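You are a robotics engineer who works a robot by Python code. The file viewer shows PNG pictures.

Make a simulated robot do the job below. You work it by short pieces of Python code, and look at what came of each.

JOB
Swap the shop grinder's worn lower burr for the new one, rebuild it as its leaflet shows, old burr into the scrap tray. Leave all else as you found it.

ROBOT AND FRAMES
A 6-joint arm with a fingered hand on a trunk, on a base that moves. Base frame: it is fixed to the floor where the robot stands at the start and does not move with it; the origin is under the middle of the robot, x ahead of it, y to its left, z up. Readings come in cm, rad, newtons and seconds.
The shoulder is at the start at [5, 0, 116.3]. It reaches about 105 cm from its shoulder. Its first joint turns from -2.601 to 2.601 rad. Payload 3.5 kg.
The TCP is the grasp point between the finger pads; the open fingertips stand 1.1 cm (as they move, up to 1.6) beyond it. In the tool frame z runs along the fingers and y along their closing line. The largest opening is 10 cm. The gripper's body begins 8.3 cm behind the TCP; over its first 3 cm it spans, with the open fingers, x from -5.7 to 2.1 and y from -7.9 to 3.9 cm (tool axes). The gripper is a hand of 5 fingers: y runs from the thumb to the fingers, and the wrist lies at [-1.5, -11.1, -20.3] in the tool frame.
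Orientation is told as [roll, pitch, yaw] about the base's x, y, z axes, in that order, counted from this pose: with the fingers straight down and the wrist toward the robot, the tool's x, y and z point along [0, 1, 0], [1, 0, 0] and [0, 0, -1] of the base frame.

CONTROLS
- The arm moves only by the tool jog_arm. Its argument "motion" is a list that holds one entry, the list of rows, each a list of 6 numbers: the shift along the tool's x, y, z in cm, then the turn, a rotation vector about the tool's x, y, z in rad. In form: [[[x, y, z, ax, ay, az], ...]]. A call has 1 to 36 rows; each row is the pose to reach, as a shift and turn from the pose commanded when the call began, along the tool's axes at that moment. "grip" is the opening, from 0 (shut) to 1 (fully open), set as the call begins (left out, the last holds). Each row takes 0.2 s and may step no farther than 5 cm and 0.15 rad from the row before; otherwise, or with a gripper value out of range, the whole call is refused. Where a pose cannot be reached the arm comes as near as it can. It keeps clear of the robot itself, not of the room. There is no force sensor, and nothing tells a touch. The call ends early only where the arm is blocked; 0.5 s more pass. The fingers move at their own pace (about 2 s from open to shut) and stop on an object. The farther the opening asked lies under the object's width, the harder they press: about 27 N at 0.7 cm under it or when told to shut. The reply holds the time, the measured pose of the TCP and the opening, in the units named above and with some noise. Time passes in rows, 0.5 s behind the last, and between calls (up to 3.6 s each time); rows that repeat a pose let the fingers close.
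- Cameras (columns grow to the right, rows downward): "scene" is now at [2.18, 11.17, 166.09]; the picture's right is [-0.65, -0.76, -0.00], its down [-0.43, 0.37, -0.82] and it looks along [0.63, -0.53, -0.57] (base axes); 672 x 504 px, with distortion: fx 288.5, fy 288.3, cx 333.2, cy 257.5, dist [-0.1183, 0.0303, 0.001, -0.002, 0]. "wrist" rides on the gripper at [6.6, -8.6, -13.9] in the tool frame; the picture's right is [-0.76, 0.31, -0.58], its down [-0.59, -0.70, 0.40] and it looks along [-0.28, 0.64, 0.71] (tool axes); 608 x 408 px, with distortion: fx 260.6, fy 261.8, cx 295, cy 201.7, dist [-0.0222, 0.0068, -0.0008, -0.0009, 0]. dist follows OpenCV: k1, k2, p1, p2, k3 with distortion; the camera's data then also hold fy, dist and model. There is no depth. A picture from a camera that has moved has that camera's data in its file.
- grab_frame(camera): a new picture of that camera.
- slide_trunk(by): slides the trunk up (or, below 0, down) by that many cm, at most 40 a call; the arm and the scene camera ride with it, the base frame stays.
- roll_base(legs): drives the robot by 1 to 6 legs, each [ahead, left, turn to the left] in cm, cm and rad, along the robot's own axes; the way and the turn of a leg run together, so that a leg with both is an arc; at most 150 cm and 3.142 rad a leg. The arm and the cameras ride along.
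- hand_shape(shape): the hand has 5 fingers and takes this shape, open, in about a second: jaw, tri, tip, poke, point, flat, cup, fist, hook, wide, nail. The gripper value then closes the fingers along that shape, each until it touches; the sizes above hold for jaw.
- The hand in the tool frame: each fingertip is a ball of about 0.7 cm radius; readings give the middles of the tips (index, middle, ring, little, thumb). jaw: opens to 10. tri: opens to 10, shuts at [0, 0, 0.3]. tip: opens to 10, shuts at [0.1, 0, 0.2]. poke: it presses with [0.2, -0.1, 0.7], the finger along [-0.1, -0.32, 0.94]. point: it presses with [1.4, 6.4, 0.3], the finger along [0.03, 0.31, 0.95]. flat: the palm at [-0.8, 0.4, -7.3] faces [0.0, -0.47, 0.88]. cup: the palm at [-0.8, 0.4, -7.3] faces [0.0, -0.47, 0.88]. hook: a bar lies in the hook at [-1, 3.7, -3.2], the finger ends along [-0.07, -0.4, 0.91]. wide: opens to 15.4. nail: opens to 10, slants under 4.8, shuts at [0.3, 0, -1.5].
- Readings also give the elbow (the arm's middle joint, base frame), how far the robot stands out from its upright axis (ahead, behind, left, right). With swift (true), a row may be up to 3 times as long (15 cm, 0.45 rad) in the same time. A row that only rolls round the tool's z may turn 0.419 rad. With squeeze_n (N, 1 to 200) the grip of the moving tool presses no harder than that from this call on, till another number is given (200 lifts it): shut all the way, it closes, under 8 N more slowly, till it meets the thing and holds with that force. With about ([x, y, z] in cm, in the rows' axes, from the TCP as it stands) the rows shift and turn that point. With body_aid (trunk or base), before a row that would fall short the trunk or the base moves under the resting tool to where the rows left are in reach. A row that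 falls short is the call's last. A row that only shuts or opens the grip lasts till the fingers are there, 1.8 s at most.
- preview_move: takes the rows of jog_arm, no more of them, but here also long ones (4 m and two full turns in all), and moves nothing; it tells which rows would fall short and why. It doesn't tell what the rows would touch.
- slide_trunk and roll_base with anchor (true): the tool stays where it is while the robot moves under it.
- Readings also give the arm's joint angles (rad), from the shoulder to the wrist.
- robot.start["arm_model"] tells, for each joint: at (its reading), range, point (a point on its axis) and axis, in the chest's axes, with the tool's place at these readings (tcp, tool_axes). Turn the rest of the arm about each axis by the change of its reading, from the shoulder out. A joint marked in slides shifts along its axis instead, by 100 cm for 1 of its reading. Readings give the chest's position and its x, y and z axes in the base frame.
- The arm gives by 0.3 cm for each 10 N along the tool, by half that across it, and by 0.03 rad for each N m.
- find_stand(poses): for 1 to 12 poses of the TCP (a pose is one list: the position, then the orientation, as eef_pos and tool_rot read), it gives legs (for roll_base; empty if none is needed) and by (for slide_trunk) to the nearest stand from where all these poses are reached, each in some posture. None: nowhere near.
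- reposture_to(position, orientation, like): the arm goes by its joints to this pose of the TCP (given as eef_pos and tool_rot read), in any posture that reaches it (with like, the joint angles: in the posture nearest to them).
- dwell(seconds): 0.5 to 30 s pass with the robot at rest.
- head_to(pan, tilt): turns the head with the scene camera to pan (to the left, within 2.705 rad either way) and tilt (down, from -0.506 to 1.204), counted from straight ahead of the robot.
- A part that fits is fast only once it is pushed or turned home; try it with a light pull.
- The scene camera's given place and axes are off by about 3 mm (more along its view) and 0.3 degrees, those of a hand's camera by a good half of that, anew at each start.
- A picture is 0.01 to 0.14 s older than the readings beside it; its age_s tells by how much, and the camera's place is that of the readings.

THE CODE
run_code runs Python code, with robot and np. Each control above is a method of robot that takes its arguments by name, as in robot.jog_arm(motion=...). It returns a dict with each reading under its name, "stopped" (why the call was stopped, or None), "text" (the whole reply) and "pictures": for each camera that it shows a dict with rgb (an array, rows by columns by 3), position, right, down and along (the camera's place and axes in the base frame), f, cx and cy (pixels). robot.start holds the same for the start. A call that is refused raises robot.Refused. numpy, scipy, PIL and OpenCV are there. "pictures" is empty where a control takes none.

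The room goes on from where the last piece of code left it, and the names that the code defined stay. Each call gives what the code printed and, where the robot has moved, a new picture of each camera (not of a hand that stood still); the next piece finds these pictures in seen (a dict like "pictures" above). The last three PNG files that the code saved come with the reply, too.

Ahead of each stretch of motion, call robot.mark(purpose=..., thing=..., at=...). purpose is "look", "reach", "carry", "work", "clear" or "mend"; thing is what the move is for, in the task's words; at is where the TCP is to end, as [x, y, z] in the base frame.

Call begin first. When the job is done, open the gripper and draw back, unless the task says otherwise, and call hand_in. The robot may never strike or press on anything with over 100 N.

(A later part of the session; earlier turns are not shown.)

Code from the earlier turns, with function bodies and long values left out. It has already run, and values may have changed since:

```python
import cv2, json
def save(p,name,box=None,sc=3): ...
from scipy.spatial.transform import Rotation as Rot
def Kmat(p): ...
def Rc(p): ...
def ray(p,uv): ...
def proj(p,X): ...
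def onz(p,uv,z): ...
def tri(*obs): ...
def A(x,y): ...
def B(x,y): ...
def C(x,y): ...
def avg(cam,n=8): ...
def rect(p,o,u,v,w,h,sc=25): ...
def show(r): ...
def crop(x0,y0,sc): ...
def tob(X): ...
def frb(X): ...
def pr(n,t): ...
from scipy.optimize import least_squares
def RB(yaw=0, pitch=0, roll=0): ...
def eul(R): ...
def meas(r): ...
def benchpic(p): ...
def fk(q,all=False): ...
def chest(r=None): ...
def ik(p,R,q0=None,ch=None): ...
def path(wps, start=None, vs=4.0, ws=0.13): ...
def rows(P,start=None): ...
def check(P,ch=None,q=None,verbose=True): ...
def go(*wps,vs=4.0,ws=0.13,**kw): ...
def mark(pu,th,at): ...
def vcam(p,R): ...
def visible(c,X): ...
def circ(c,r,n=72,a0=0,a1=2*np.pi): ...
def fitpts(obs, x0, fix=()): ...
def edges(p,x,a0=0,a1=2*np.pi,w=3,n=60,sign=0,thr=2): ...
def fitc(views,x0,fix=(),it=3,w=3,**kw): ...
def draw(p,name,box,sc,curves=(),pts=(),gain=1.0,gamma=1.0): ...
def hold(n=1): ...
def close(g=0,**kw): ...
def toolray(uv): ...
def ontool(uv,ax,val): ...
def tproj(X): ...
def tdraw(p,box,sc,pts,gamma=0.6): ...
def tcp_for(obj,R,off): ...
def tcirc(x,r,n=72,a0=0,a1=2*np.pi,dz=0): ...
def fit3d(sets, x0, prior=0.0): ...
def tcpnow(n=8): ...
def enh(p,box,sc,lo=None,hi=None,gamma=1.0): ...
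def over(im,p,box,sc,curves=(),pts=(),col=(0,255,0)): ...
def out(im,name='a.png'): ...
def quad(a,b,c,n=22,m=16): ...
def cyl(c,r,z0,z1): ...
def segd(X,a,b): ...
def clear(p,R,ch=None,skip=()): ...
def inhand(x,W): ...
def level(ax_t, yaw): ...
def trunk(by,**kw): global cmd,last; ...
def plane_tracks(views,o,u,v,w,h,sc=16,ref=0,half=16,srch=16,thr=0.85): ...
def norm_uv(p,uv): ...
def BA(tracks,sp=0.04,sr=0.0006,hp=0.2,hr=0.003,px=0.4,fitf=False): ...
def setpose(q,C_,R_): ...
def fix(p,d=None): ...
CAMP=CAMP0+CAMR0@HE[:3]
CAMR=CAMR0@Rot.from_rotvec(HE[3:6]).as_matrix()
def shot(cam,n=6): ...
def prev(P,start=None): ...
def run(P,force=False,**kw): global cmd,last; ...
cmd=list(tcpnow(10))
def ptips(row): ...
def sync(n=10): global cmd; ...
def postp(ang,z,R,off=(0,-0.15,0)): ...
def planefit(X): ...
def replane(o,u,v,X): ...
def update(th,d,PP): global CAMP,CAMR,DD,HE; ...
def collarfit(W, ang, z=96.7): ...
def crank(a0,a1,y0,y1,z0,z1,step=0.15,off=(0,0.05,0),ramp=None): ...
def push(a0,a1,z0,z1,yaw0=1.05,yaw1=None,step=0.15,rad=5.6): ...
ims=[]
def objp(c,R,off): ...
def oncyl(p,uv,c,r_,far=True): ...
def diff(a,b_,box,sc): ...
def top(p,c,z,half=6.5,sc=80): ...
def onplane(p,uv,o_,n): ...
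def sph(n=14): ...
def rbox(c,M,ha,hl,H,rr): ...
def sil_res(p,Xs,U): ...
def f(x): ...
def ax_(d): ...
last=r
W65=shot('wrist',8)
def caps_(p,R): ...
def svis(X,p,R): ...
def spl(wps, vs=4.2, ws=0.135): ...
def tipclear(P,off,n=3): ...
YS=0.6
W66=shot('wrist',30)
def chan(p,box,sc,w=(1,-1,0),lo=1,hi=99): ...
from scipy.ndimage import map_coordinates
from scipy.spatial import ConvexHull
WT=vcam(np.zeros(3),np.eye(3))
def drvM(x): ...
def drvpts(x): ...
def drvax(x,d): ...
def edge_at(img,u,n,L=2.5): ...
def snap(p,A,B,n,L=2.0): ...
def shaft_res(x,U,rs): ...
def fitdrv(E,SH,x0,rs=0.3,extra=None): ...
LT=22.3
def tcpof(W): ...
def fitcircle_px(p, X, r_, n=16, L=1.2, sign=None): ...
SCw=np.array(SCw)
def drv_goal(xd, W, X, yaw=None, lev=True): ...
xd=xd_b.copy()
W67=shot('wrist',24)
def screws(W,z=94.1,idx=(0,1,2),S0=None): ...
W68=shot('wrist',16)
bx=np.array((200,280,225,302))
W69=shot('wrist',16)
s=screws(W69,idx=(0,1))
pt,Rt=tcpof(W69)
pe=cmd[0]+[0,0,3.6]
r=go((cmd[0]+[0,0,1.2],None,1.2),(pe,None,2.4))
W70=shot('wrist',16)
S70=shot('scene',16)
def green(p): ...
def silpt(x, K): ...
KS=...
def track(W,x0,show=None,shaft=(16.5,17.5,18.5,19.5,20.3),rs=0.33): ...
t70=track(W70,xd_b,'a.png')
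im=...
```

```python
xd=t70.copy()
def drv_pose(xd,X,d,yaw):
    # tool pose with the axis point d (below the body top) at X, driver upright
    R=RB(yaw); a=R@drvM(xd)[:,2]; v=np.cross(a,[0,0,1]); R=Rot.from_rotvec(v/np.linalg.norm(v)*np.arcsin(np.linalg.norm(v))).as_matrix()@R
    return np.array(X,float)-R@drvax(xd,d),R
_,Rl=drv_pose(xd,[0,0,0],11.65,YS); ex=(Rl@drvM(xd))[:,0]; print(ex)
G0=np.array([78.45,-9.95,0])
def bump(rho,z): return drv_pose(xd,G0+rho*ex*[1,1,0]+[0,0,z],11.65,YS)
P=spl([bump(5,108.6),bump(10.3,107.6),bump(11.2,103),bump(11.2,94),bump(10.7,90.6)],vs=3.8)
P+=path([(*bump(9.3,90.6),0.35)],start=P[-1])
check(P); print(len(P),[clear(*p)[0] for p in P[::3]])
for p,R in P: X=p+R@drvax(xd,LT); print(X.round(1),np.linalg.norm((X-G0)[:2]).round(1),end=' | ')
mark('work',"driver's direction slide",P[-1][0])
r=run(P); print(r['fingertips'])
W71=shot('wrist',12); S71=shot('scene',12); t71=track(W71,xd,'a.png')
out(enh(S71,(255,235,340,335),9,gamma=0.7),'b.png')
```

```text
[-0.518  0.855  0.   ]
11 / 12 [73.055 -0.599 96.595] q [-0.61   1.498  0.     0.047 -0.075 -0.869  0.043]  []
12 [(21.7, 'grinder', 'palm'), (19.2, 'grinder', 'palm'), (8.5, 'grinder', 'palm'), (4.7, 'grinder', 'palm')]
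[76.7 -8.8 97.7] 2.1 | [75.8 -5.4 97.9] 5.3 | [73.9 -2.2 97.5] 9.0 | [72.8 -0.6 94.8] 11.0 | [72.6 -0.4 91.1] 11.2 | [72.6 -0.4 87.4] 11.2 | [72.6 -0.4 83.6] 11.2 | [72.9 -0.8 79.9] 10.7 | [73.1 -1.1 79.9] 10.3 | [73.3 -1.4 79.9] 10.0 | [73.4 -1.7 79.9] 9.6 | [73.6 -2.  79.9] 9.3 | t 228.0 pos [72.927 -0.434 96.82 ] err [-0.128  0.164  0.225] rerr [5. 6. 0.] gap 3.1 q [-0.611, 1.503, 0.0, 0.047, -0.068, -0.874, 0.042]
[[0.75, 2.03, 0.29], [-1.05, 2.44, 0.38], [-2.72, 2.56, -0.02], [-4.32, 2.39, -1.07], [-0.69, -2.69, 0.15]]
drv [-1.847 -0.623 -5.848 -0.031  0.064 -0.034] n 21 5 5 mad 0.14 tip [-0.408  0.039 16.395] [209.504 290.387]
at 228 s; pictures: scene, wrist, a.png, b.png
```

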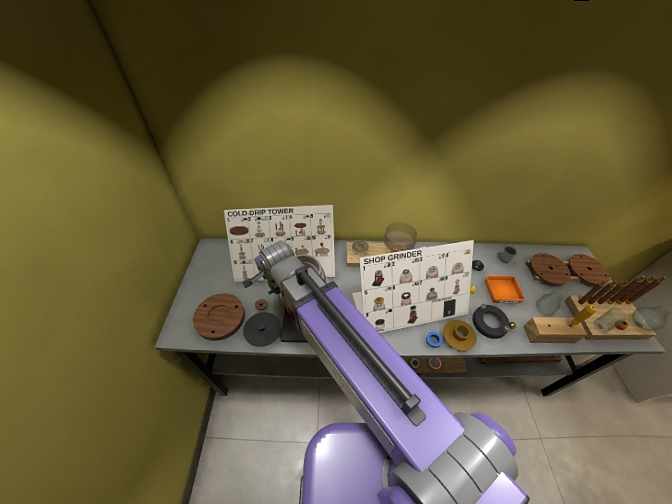

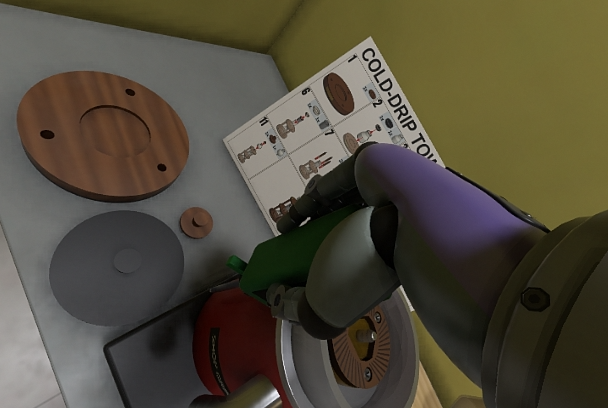

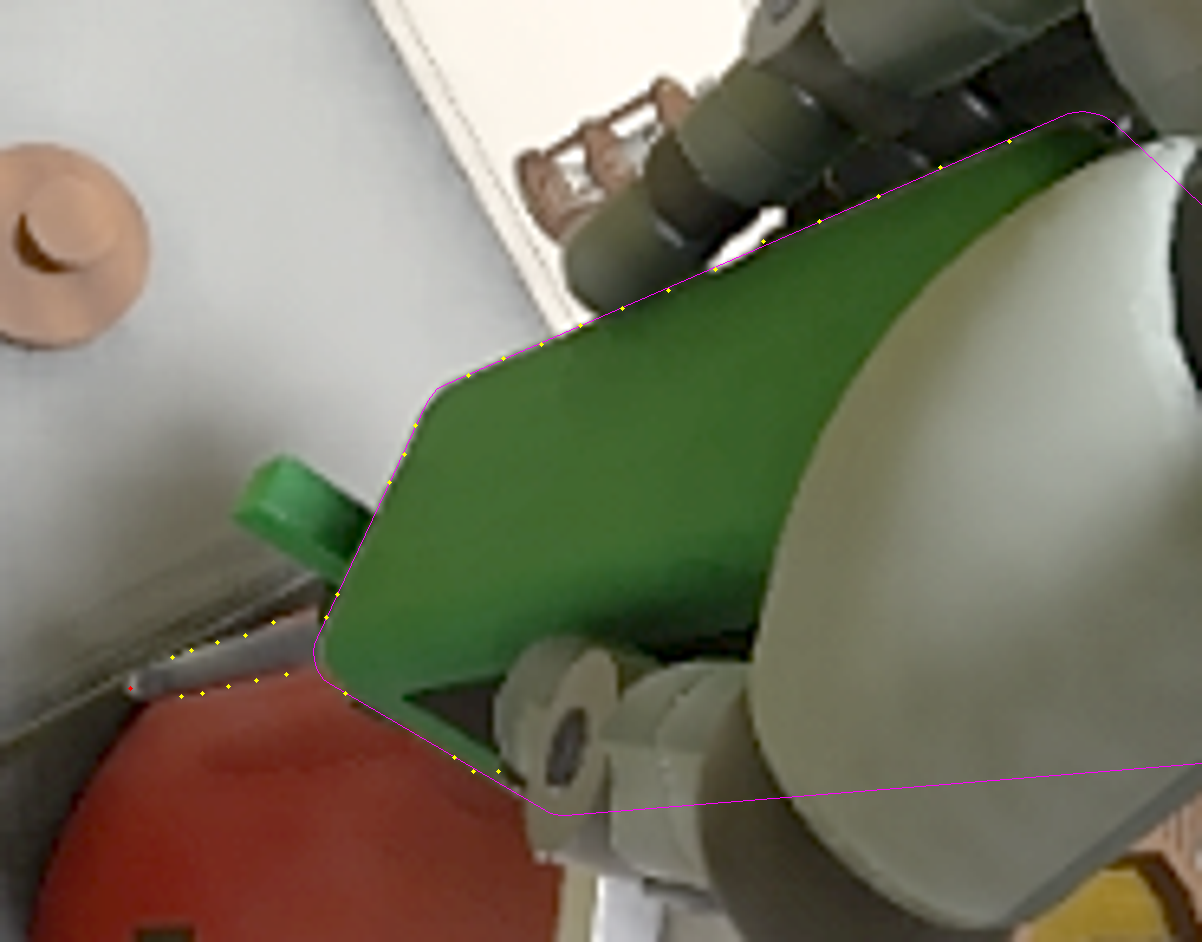

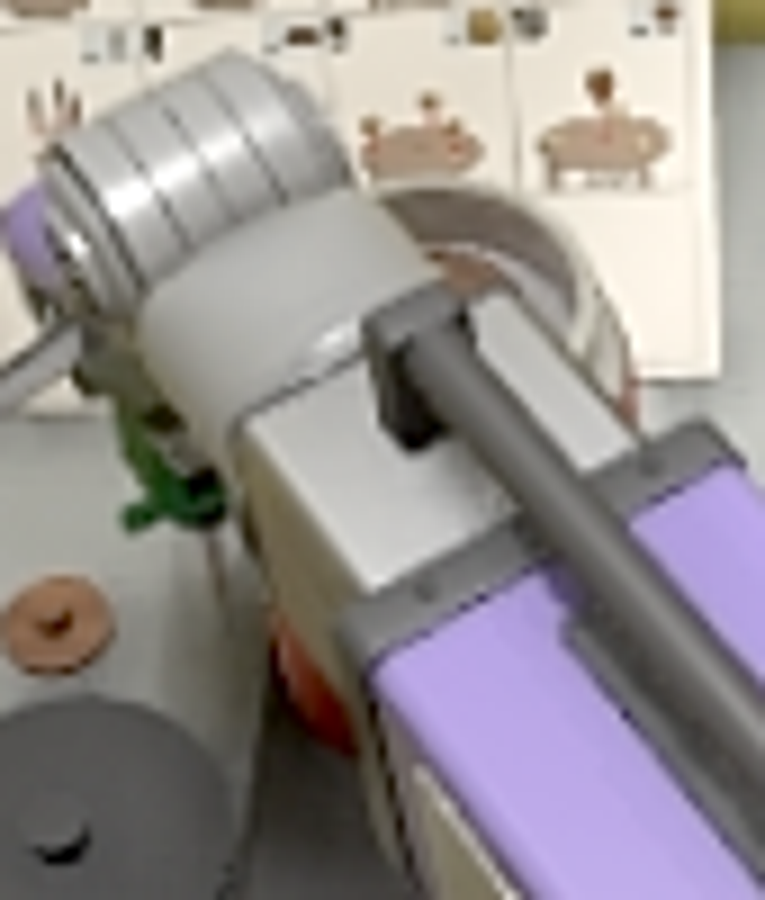

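```python
xd=(t70+t71)/2
hov=drv_pose(xd,SCw[2]+[-0.1,0,0.9],LT,YS)
P=spl([bump(10.6,91.2),bump(11.2,96),bump(11,104),bump(9.3,108),drv_pose(xd,SCw[2]+[-1,3,3.9],LT,YS),drv_pose(xd,SCw[2]+[-0.1,0.3,2.8],LT,YS),hov],vs=3.6)
check(P)
for p,R in P: X=p+R@drvax(xd,LT); print(X.round(1),np.linalg.norm((X-G0)[:2]).round(1),end=' | ')
mark('reach','first burr screw',hov[0])
r=run(P); print(r['fingertips'])
W72=shot('wrist',16); t72=track(W72,xd,'a.png')
s=screws(W72); pt,Rt=tcpof(W72); print(s,'tip',pt+Rt@drvax(t72,LT),'axis',Rt@drvM(t72)[:,2])
```

```text
8 / 9 [ 76.521 -10.92  111.487] q [-0.401  1.788  0.     0.037  0.066 -1.165 -0.205]  []
[72.7 -0.5 82.6] 11.1 | [72.6 -0.4 86.1] 11.2 | [72.7 -0.4 89.6] 11.1 | [72.7 -0.5 93.1] 11.0 | [73.3 -1.3 96.5] 10.1 | [74.5 -4.2 97.7] 7.0 | [75.5 -7.5 98. ] 3.8 | [ 76.6 -10.8  97.7] 2.0 | [ 77.  -12.4  95. ] 2.8 | t 230.3 pos [ 76.488 -11.081 111.58 ] err [-0.033 -0.161  0.093] rerr [-1. -0. -1.] gap 3.09 q [-0.403, 1.789, 0.0, 0.037, 0.063, -1.168, -0.202]
[[0.7, 1.88, 0.36], [-0.92, 2.39, 0.4], [-2.67, 2.55, 0.19], [-4.32, 2.39, -1.07], [-0.85, -2.67, 0.16]]
drv [-1.783 -0.452 -5.496 -0.031  0.029 -0.007] n 21 5 5 mad 0.16 tip [-1.131  0.236 16.783] [214.577 292.47 ]
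[[ 77.099  -7.414  94.1  ]
 [ 81.348  -9.844  94.1  ]
 [ 77.136 -12.302  94.1  ]] tip [ 77.447 -12.846  94.957] axis [-0.018  0.019  1.   ]
at 230 s; pictures: scene, wrist, a.png
```

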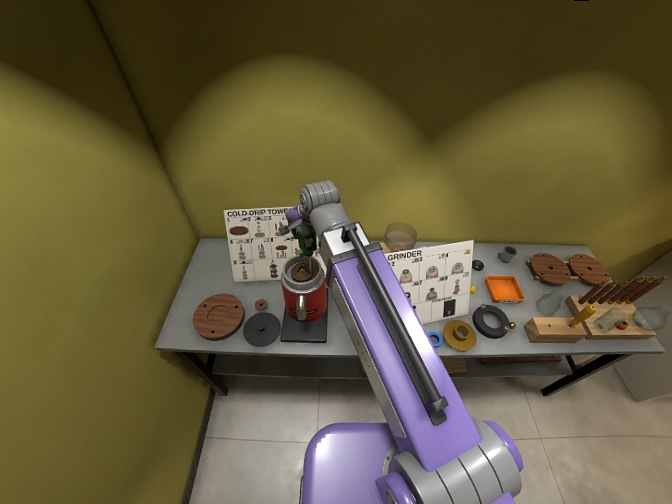

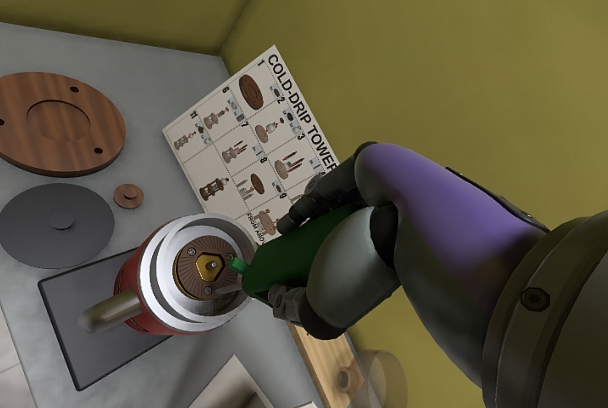

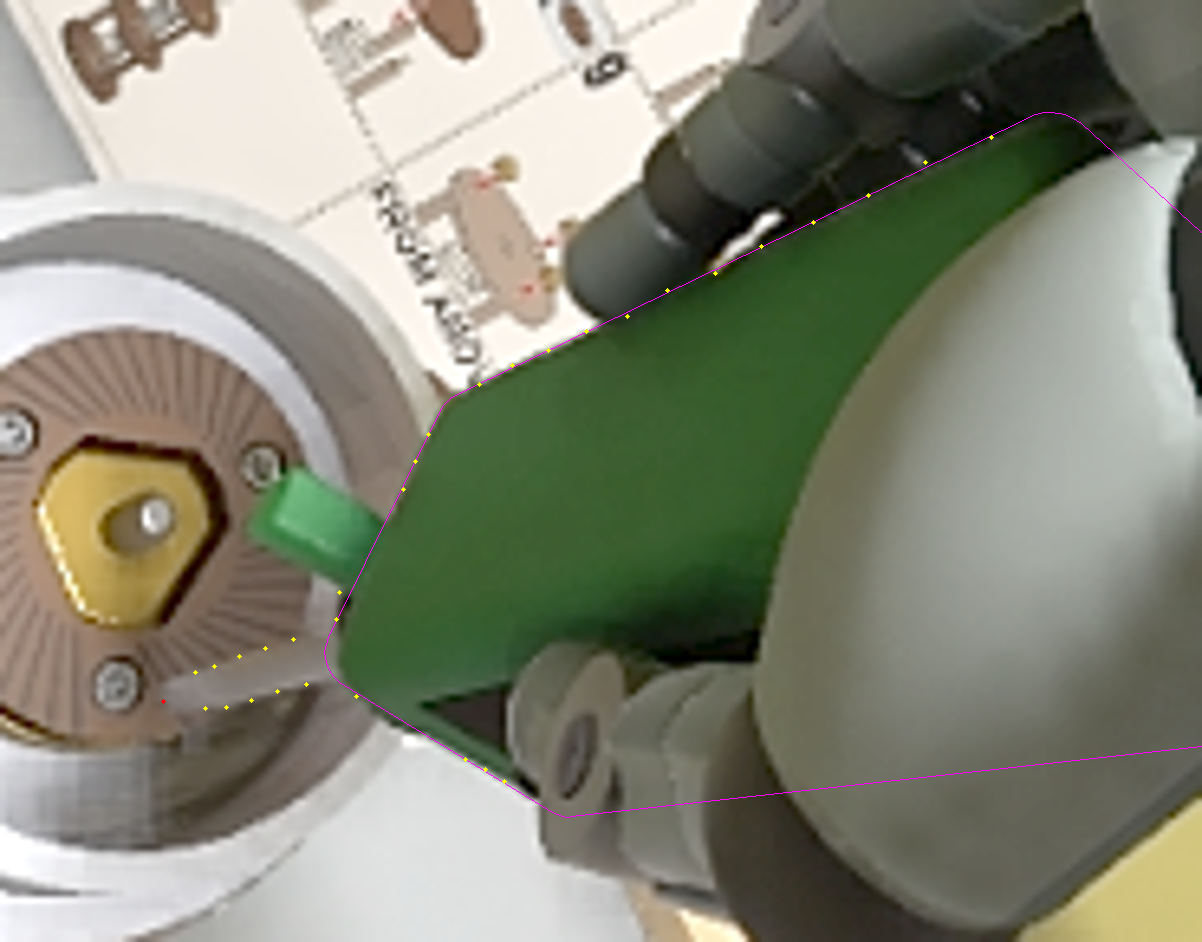

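```python
xd=t72.copy()
g=drv_goal(xd,W72,s[2]+[0,0,0.4]); print(g[0]-cmd[0])
r=go((g[0],g[1],0.8)); print(r['fingertips'])
W73=shot('wrist',16); t73=track(W73,xd)
def chk(W,x,X,name='a.png'):
    pt,Rt=tcpof(W); tw=pt+Rt@drvax(x,LT); print('tip-target',tw-X,'axis',(Rt@drvM(x)[:,2])[:2],'pt-cmd',pt-cmd[0])
    bx=np.array((195,275,240,310)); im=enh(W,bx,20,gamma=0.7); out(over(im,W,bx,20,pts=[tw,X]),name); return tw
s=screws(W73); print(s); tw=chk(W73,t73,s[2])
```

```text
[-0.016  0.218 -0.41 ]
t 230.9 pos [ 76.444 -11.073 111.19 ] err [-0.061 -0.371  0.113] rerr [-3.  3. -1.] gap 3.09 q [-0.398, 1.784, 0.0, 0.038, 0.086, -1.173, -0.202]
[[0.7, 1.88, 0.36], [-0.92, 2.39, 0.4], [-2.67, 2.55, 0.19], [-4.32, 2.39, -1.07], [-0.85, -2.67, 0.16]]
drv [-1.841 -0.425 -5.691 -0.022  0.04  -0.016] n 21 5 5 mad 0.11 tip [-0.947  0.059 16.586] [213.051 292.85 ]
[[ 77.191  -7.36   94.1  ]
 [ 81.443  -9.753  94.1  ]
 [ 77.223 -12.243  94.1  ]]
tip-target [-0.303 -0.144  0.81 ] axis [0.012 0.001] pt-cmd [-0.041 -0.163  0.37 ]
at 231 s; pictures: scene, wrist, a.png
```

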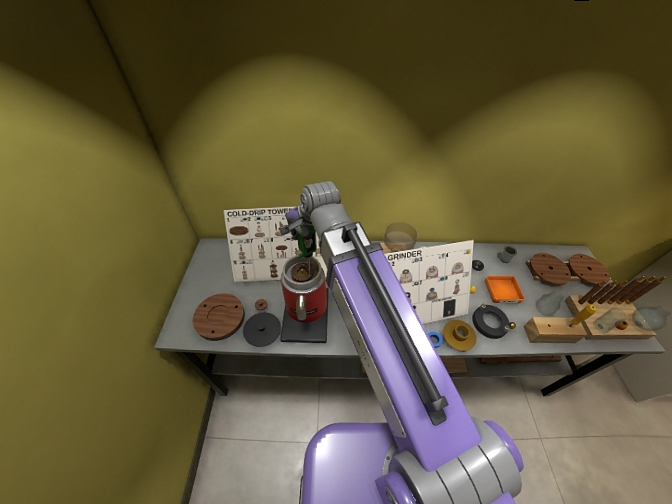

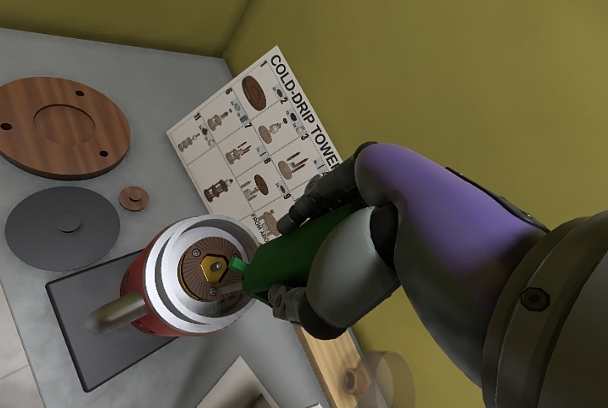

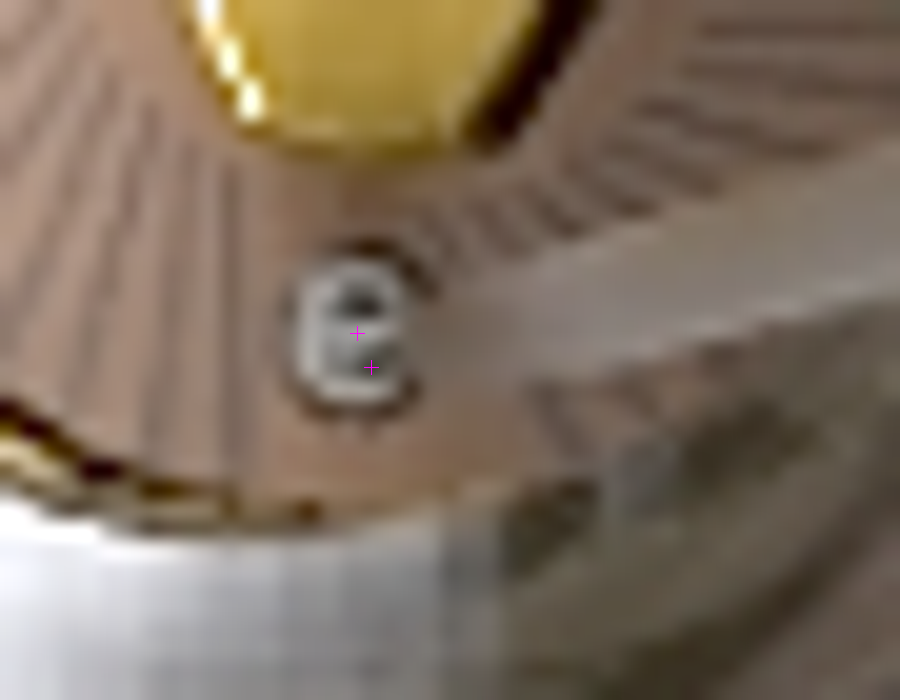

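```python
pe=cmd[0]+[0.24,0.16,-0.45]
r=go((pe,None,0.8)); print(r['fingertips'])
W74=shot('wrist',16); t74=track(W74,xd)
s=screws(W74,idx=(0,1)); sh_=(s-SCw[:2]).mean(0); print(s-SCw[:2]); tw=chk(W74,t74,SCw[2]+sh_)
```

```text
t 231.5 pos [ 76.759 -10.834 110.65 ] err [ 0.014 -0.292  0.023] rerr [-3.  3. -1.] gap 3.09 q [-0.398, 1.772, 0.0, 0.04, 0.087, -1.162, -0.202]
[[0.7, 1.88, 0.36], [-0.92, 2.39, 0.4], [-2.67, 2.55, 0.19], [-4.32, 2.39, -1.07], [-0.85, -2.67, 0.16]]
drv [-1.872 -0.346 -5.57  -0.019  0.041  0.   ] n 21 5 5 mad 0.13 tip [-0.959  0.067 16.708] [212.796 292.99 ]
[[-0.058  0.034  0.   ]
 [-0.054 -0.052  0.   ]]
tip-target [ 0.002  0.119 -0.009] axis [0.018 0.001] pt-cmd [-0.094 -0.192  0.126]
at 232 s; pictures: scene, wrist, a.png
```

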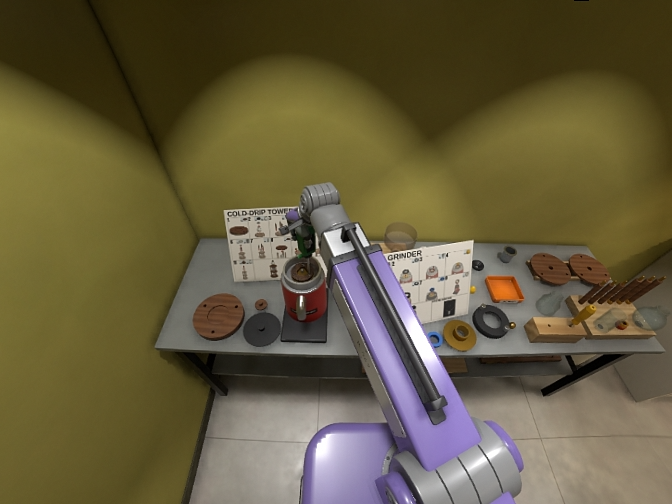

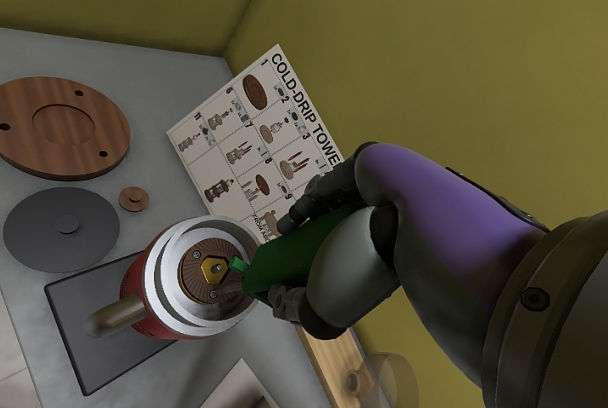

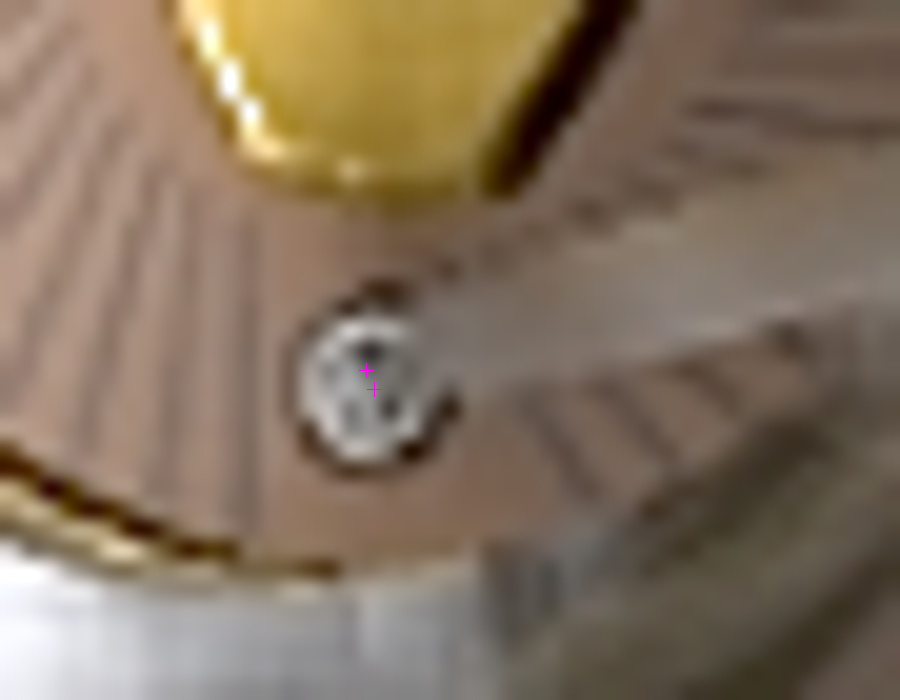

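```python
def fkz(r):
    return meas(r)[0][2]
p0=cmd[0].copy(); pe=p0+[0.0,-0.07,-0.68]
mark('work','first burr screw',pe)
r=run(path([(p0+[0,-0.07,-0.2],None),(pe,None,0.25)])+[(pe,cmd[1])]*2); print(r['fingertips'])
ims=[r['pictures']['wrist']]
for k in range(3):
    z=fkz(last); pz=max(cmd[0][2],z-0.42)
    pe=np.r_[cmd[0][:2],pz]; r=run(path([(pe,None)])+[(pe,cmd[1])],force=True); print(r['fingertips']); ims.append(r['pictures']['wrist'])
out(np.vstack([np.hstack([enh(w,(185,250,265,315),8,lo=10,hi=170,gamma=0.7) for w in ims[i:i+2]]) for i in (0,2)]),'a.png')
```

```text
t 232.7 pos [ 76.681 -10.711 110.36 ] err [-0.064 -0.099  0.413] rerr [-5.  3. -0.] gap 3.11 q [-0.403, 1.765, 0.0, 0.04, 0.082, -1.154, -0.199]
[[0.7, 1.88, 0.36], [-0.92, 2.39, 0.4], [-2.67, 2.55, 0.19], [-4.16, 2.42, -1.06], [-0.7, -2.69, 0.19]]
Traceback (most recent call last):
  File "code120", line 6, in <module>
    ims=[r['pictures']['wrist']]
         ~~~~~~~~~~~~~^^^^^^^^^
KeyError: 'wrist'
at 233 s; pictures: scene, wrist
```

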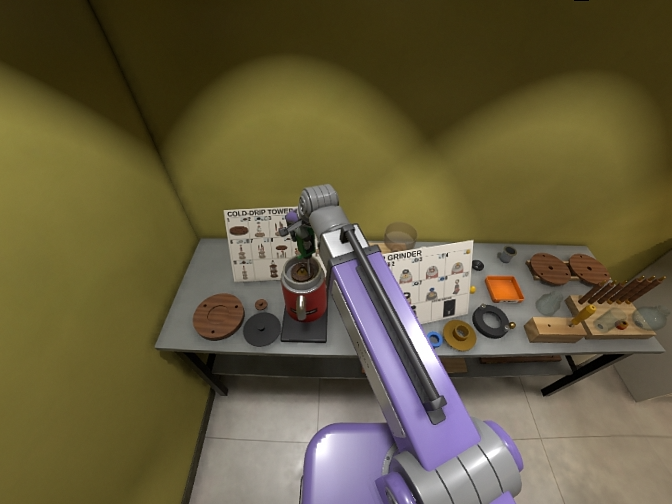

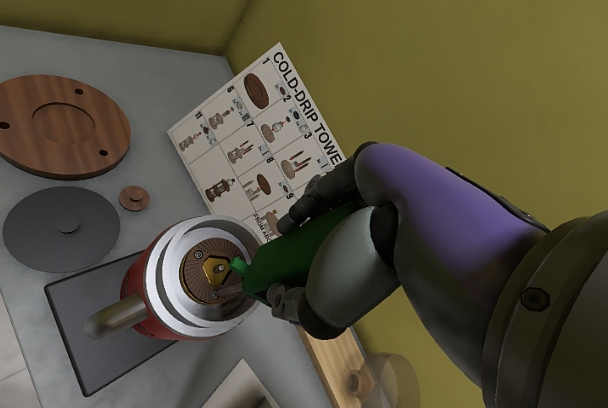

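```python
W75=shot('wrist',12); t75=track(W75,xd)
s=screws(W75,idx=(0,)); sh_=(s-SCw[:1]).mean(0); print(s-SCw[:1]); tw=chk(W75,t75,SCw[2]+sh_)
out(np.hstack([enh(W74,(185,250,265,315),8,lo=10,hi=170,gamma=0.7),enh(W75,(185,250,265,315),8,lo=10,hi=170,gamma=0.7)]),'b.png')
print(robot.grab_frame(camera='wrist')['text'])
```

```text
drv [-1.413 -0.668 -5.905 -0.027  0.016  0.133] n 21 5 5 mad 0.11 tip [-1.102 -0.033 16.383] [214.435 294.017]
[[ 0.114 -0.15   0.   ]]
tip-target [ 0.016  0.005 -0.088] axis [-0.009  0.021] pt-cmd [ 0.043 -0.166  0.388]
taken
at 234 s; pictures: a.png, b.png
```

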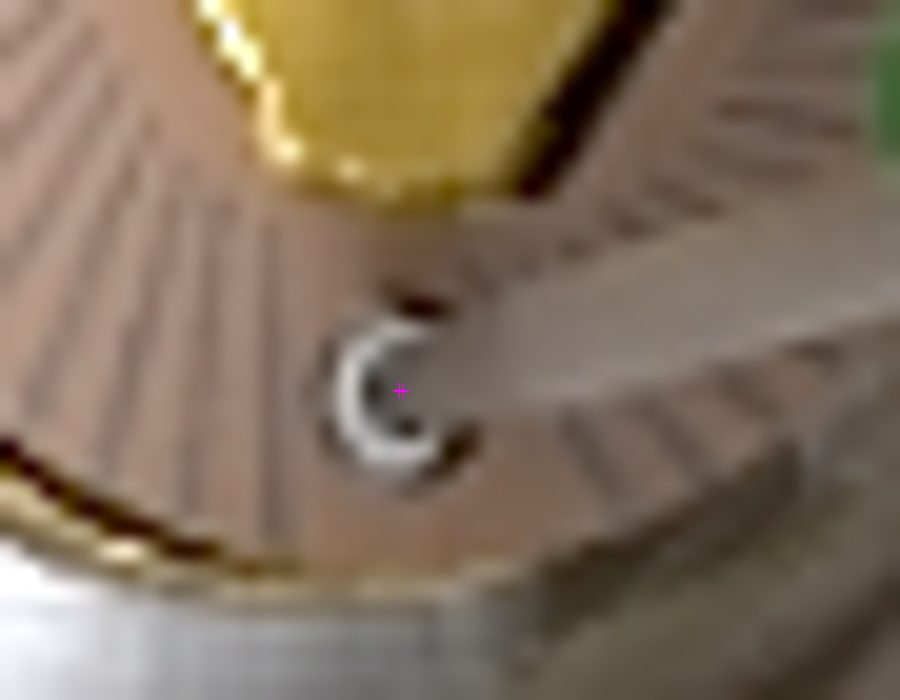

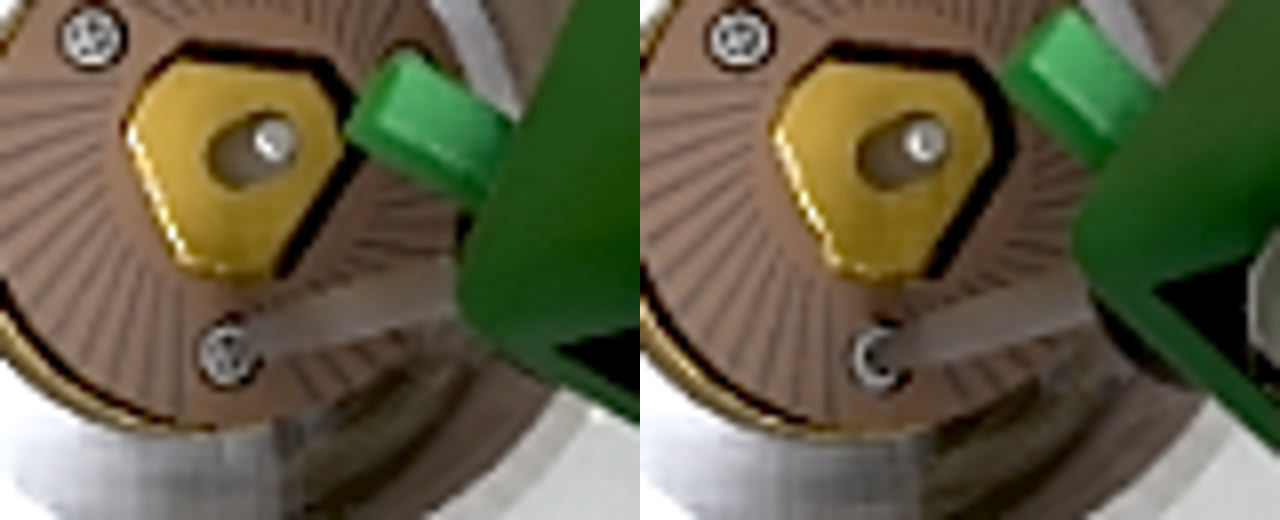

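```python
r=robot.dwell(seconds=1.0); last=r; print(r['t'],meas(r)[0]-cmd[0],r['fingertips'],r['joint angles'])
W76=shot('wrist',3); t76=track(W76,t75)
s=screws(W76,idx=(0,)); sh_=(s-SCw[:1]).mean(0); tw=chk(W76,t76,SCw[2]+sh_)
out(np.hstack([enh(W75,(185,240,285,315),7,lo=10,hi=170,gamma=0.7),enh(W76,(185,240,285,315),7,lo=10,hi=170,gamma=0.7)]),'b.png')
```

```text
234.5 [-0.142  0.024  0.283] [[0.61, 1.7, 0.24], [-1.07, 2.42, 0.37], [-2.71, 2.39, 0.13], [-4.34, 2.46, -1.07], [-0.53, -2.52, 0.25]] [-0.403, 1.765, 0.0, 0.04, 0.077, -1.152, -0.19]
drv [-1.567 -0.745 -6.177 -0.026  0.024  0.081] n 19 5 5 mad 0.11 tip [-1.05  -0.138 16.109] [214.452 294.305]
tip-target [-0.126  0.044  0.193] axis [-0.003  0.014] pt-cmd [ 0.017 -0.124  0.394]
at 235 s; pictures: scene, wrist, a.png, b.png
```

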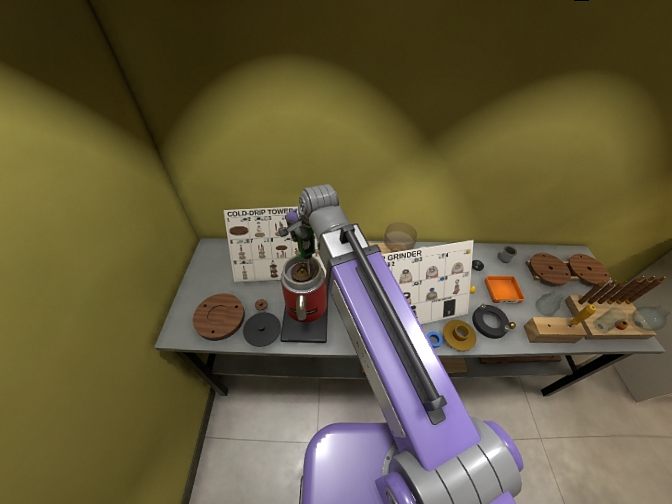

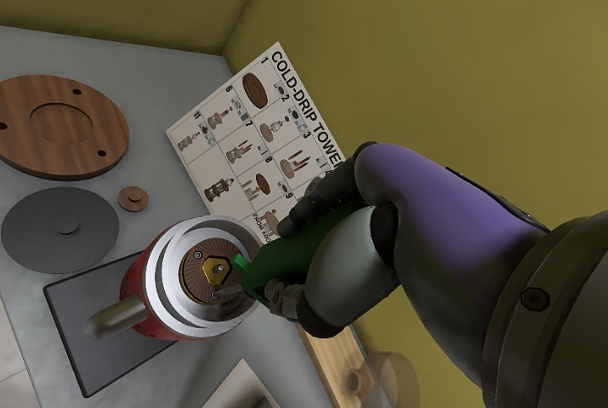

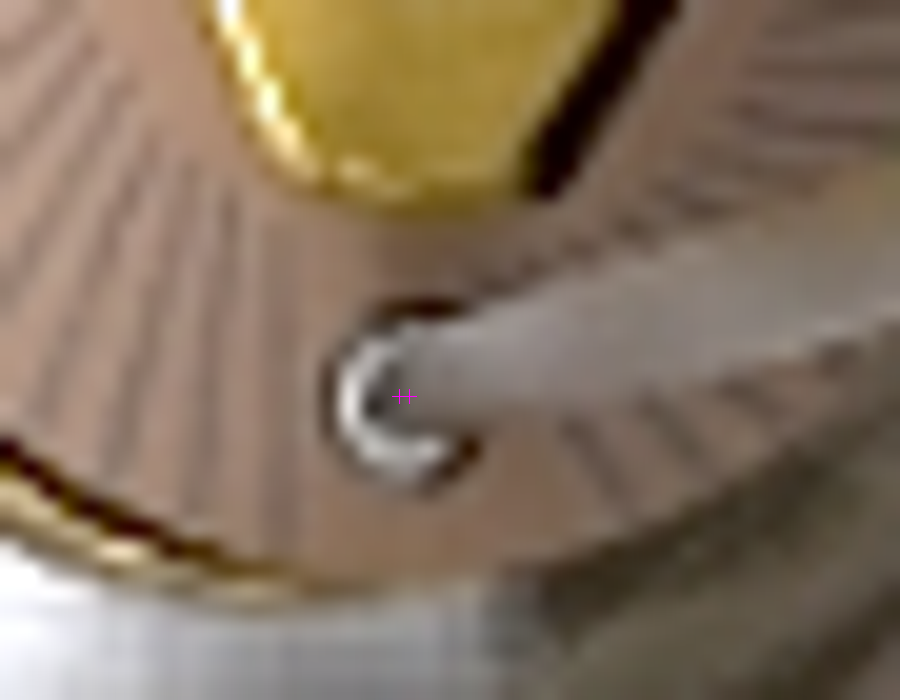

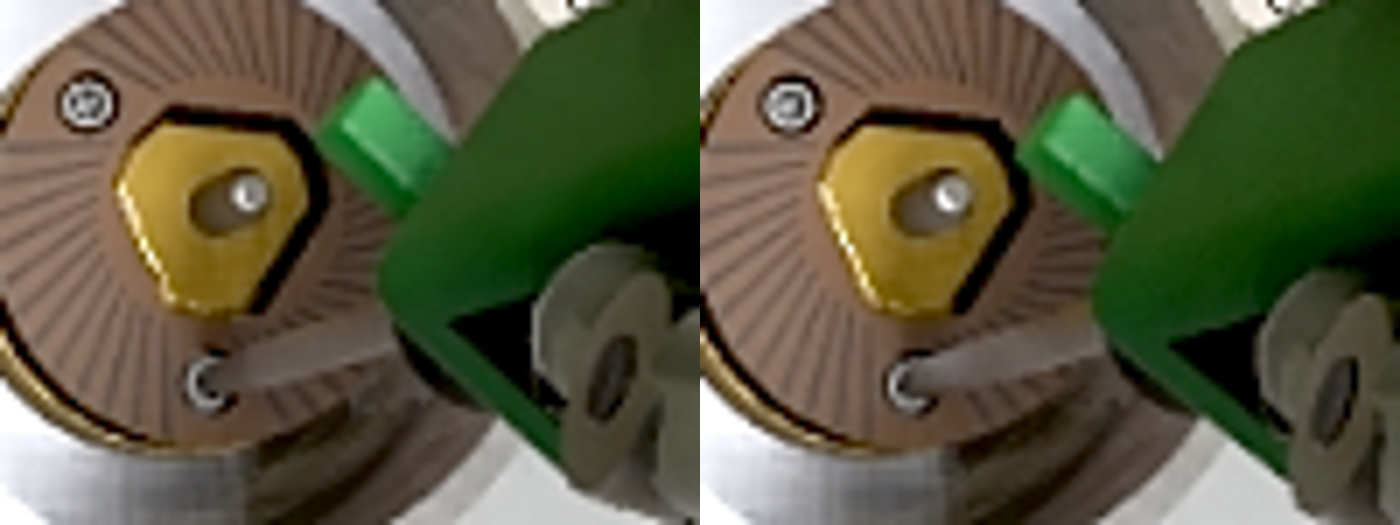

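```python
def regview(W,c,half=1.1,sc=150,ref=0):
    s=screws(W,idx=(ref,)); sh_=(s-SCw[ref]).mean(0); im=top(W,np.array(c)+sh_,94.0,half=half,sc=sc).astype(float)
    im=np.clip((im-20)/130,0,1)**0.8*255; im=np.ascontiguousarray(im.astype(np.uint8)); n=im.shape[0]//2
    cv2.circle(im,(n,n),int(0.53*sc),(0,255,0),1); return im
W77=shot('wrist',12)
out(np.vstack([np.hstack([regview(w,SCw[2]+[0.04,0,0]) for w in ws]) for ws in ((W72,W68,W69,W74),(W75,W76,W77,W70))]),'a.png')
t77=track(W77,t76,'b.png')
```

```text
drv [-1.512 -0.82  -6.215 -0.032  0.02   0.076] n 19 5 5 mad 0.17 tip [-1.094 -0.086 16.069] [215.144 294.015]
at 235 s; pictures: a.png, b.png
```

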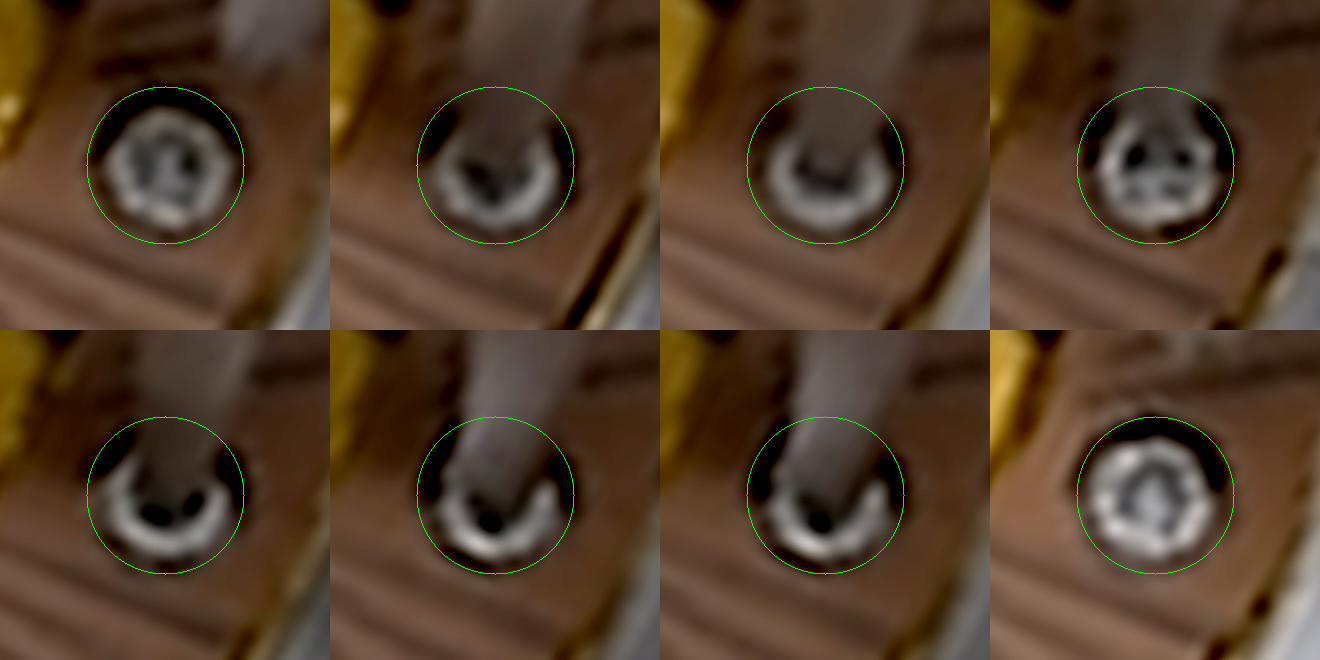

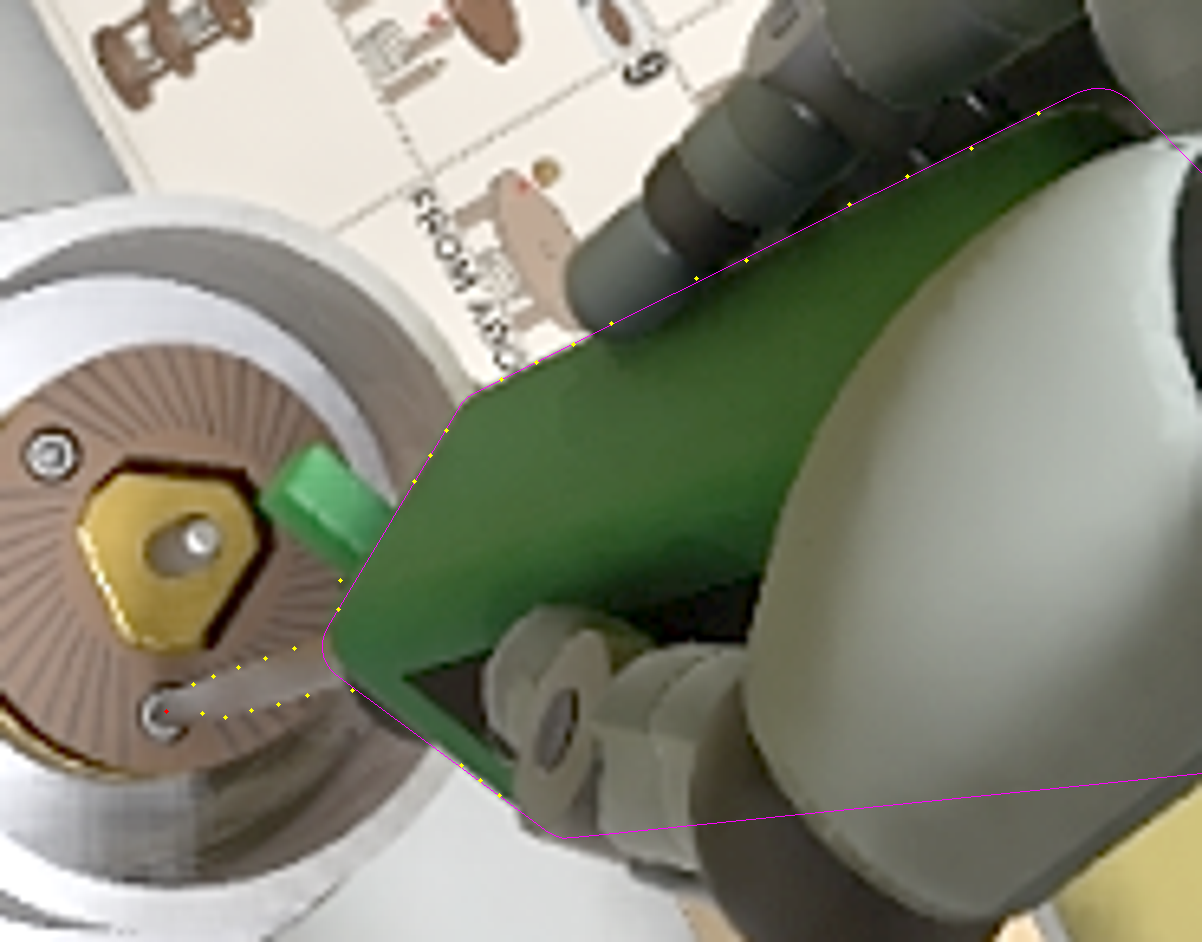

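```python
def frame(): return fix(benchpic(robot.grab_frame(camera='wrist')['pictures']['wrist']))
ims=[]
for k in range(4):
    z=fkz(last); pz=z-0.55
    pe=np.r_[cmd[0][:2],pz]; r=run(path([(pe,None)])+[(pe,cmd[1])]*2,force=True); print(r['fingertips']); ims.append(frame())
out(np.vstack([np.hstack([enh(w,(185,240,285,315),7,lo=10,hi=170,gamma=0.7) for w in ims[i:i+2]]) for i in (0,2)]),'a.png')
for w in ims: track(w,t77)
out(np.hstack([regview(w,SCw[2]+[0.04,0,0]) for w in ims]),'b.png')
```

```text
t 235.4 pos [ 76.733 -10.748 110.22 ] err [-0.011 -0.136  0.54 ] rerr [-3.  4. -6.] gap 3.14 q [-0.401, 1.763, 0.0, 0.04, 0.082, -1.154, -0.195]
[[0.58, 1.33, 0.21], [-0.96, 2.41, 0.34], [-2.8, 2.44, -0.04], [-4.29, 2.6, -1.06], [-0.88, -2.66, 0.13]]
t 236.8 pos [ 76.75  -10.701 110.17 ] err [ 0.006 -0.089  0.5  ] rerr [-3.  6. -4.] gap 3.17 q [-0.401, 1.761, 0.0, 0.042, 0.082, -1.155, -0.195]
[[0.59, 1.21, 0.19], [-0.92, 2.63, 0.29], [-2.66, 2.45, 0.09], [-4.22, 2.4, -1.03], [-0.73, -2.55, 0.15]]
t 238.0 pos [ 76.766 -10.508 110.05 ] err [0.022 0.103 0.43 ] rerr [-3.  7. -8.] gap 3.28 q [-0.401, 1.761, 0.0, 0.042, 0.082, -1.152, -0.192]
[[0.66, 1.22, 0.07], [-1.01, 2.58, 0.36], [-2.73, 2.52, 0.04], [-4.3, 2.25, -1.16], [-0.67, -2.4, 0.06]]
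t 238.9 pos [ 76.72  -10.491 110.07 ] err [-0.025  0.121  0.57 ] rerr [-6.  2. -1.] gap 3.28 q [-0.403, 1.761, 0.0, 0.042, 0.082, -1.152, -0.197]
[[0.66, 1.22, 0.07], [-0.85, 2.53, 0.38], [-2.73, 2.52, 0.04], [-4.28, 2.37, -1.04], [-0.78, -2.34, 0.09]]
drv [-1.891 -0.607 -6.073 -0.02   0.042  0.075] n 18 5 5 mad 0.17 tip [-0.978 -0.133 16.203] [213.63  294.065]
drv [-1.946 -0.282 -5.917 -0.002  0.041  0.119] n 16 5 5 mad 0.18 tip [-1.032 -0.179 16.364] [213.32  294.892]
drv [-1.891 -0.271 -5.878 -0.003  0.034  0.133] n 15 5 5 mad 0.14 tip [-1.138 -0.155 16.409] [214.074 295.213]
drv [-1.845 -0.408 -6.431  0.003  0.043  0.106] n 16 5 5 mad 0.14 tip [-0.885 -0.418 15.849] [212.761 295.582]
at 239 s; pictures: scene, wrist, a.png, b.png
```

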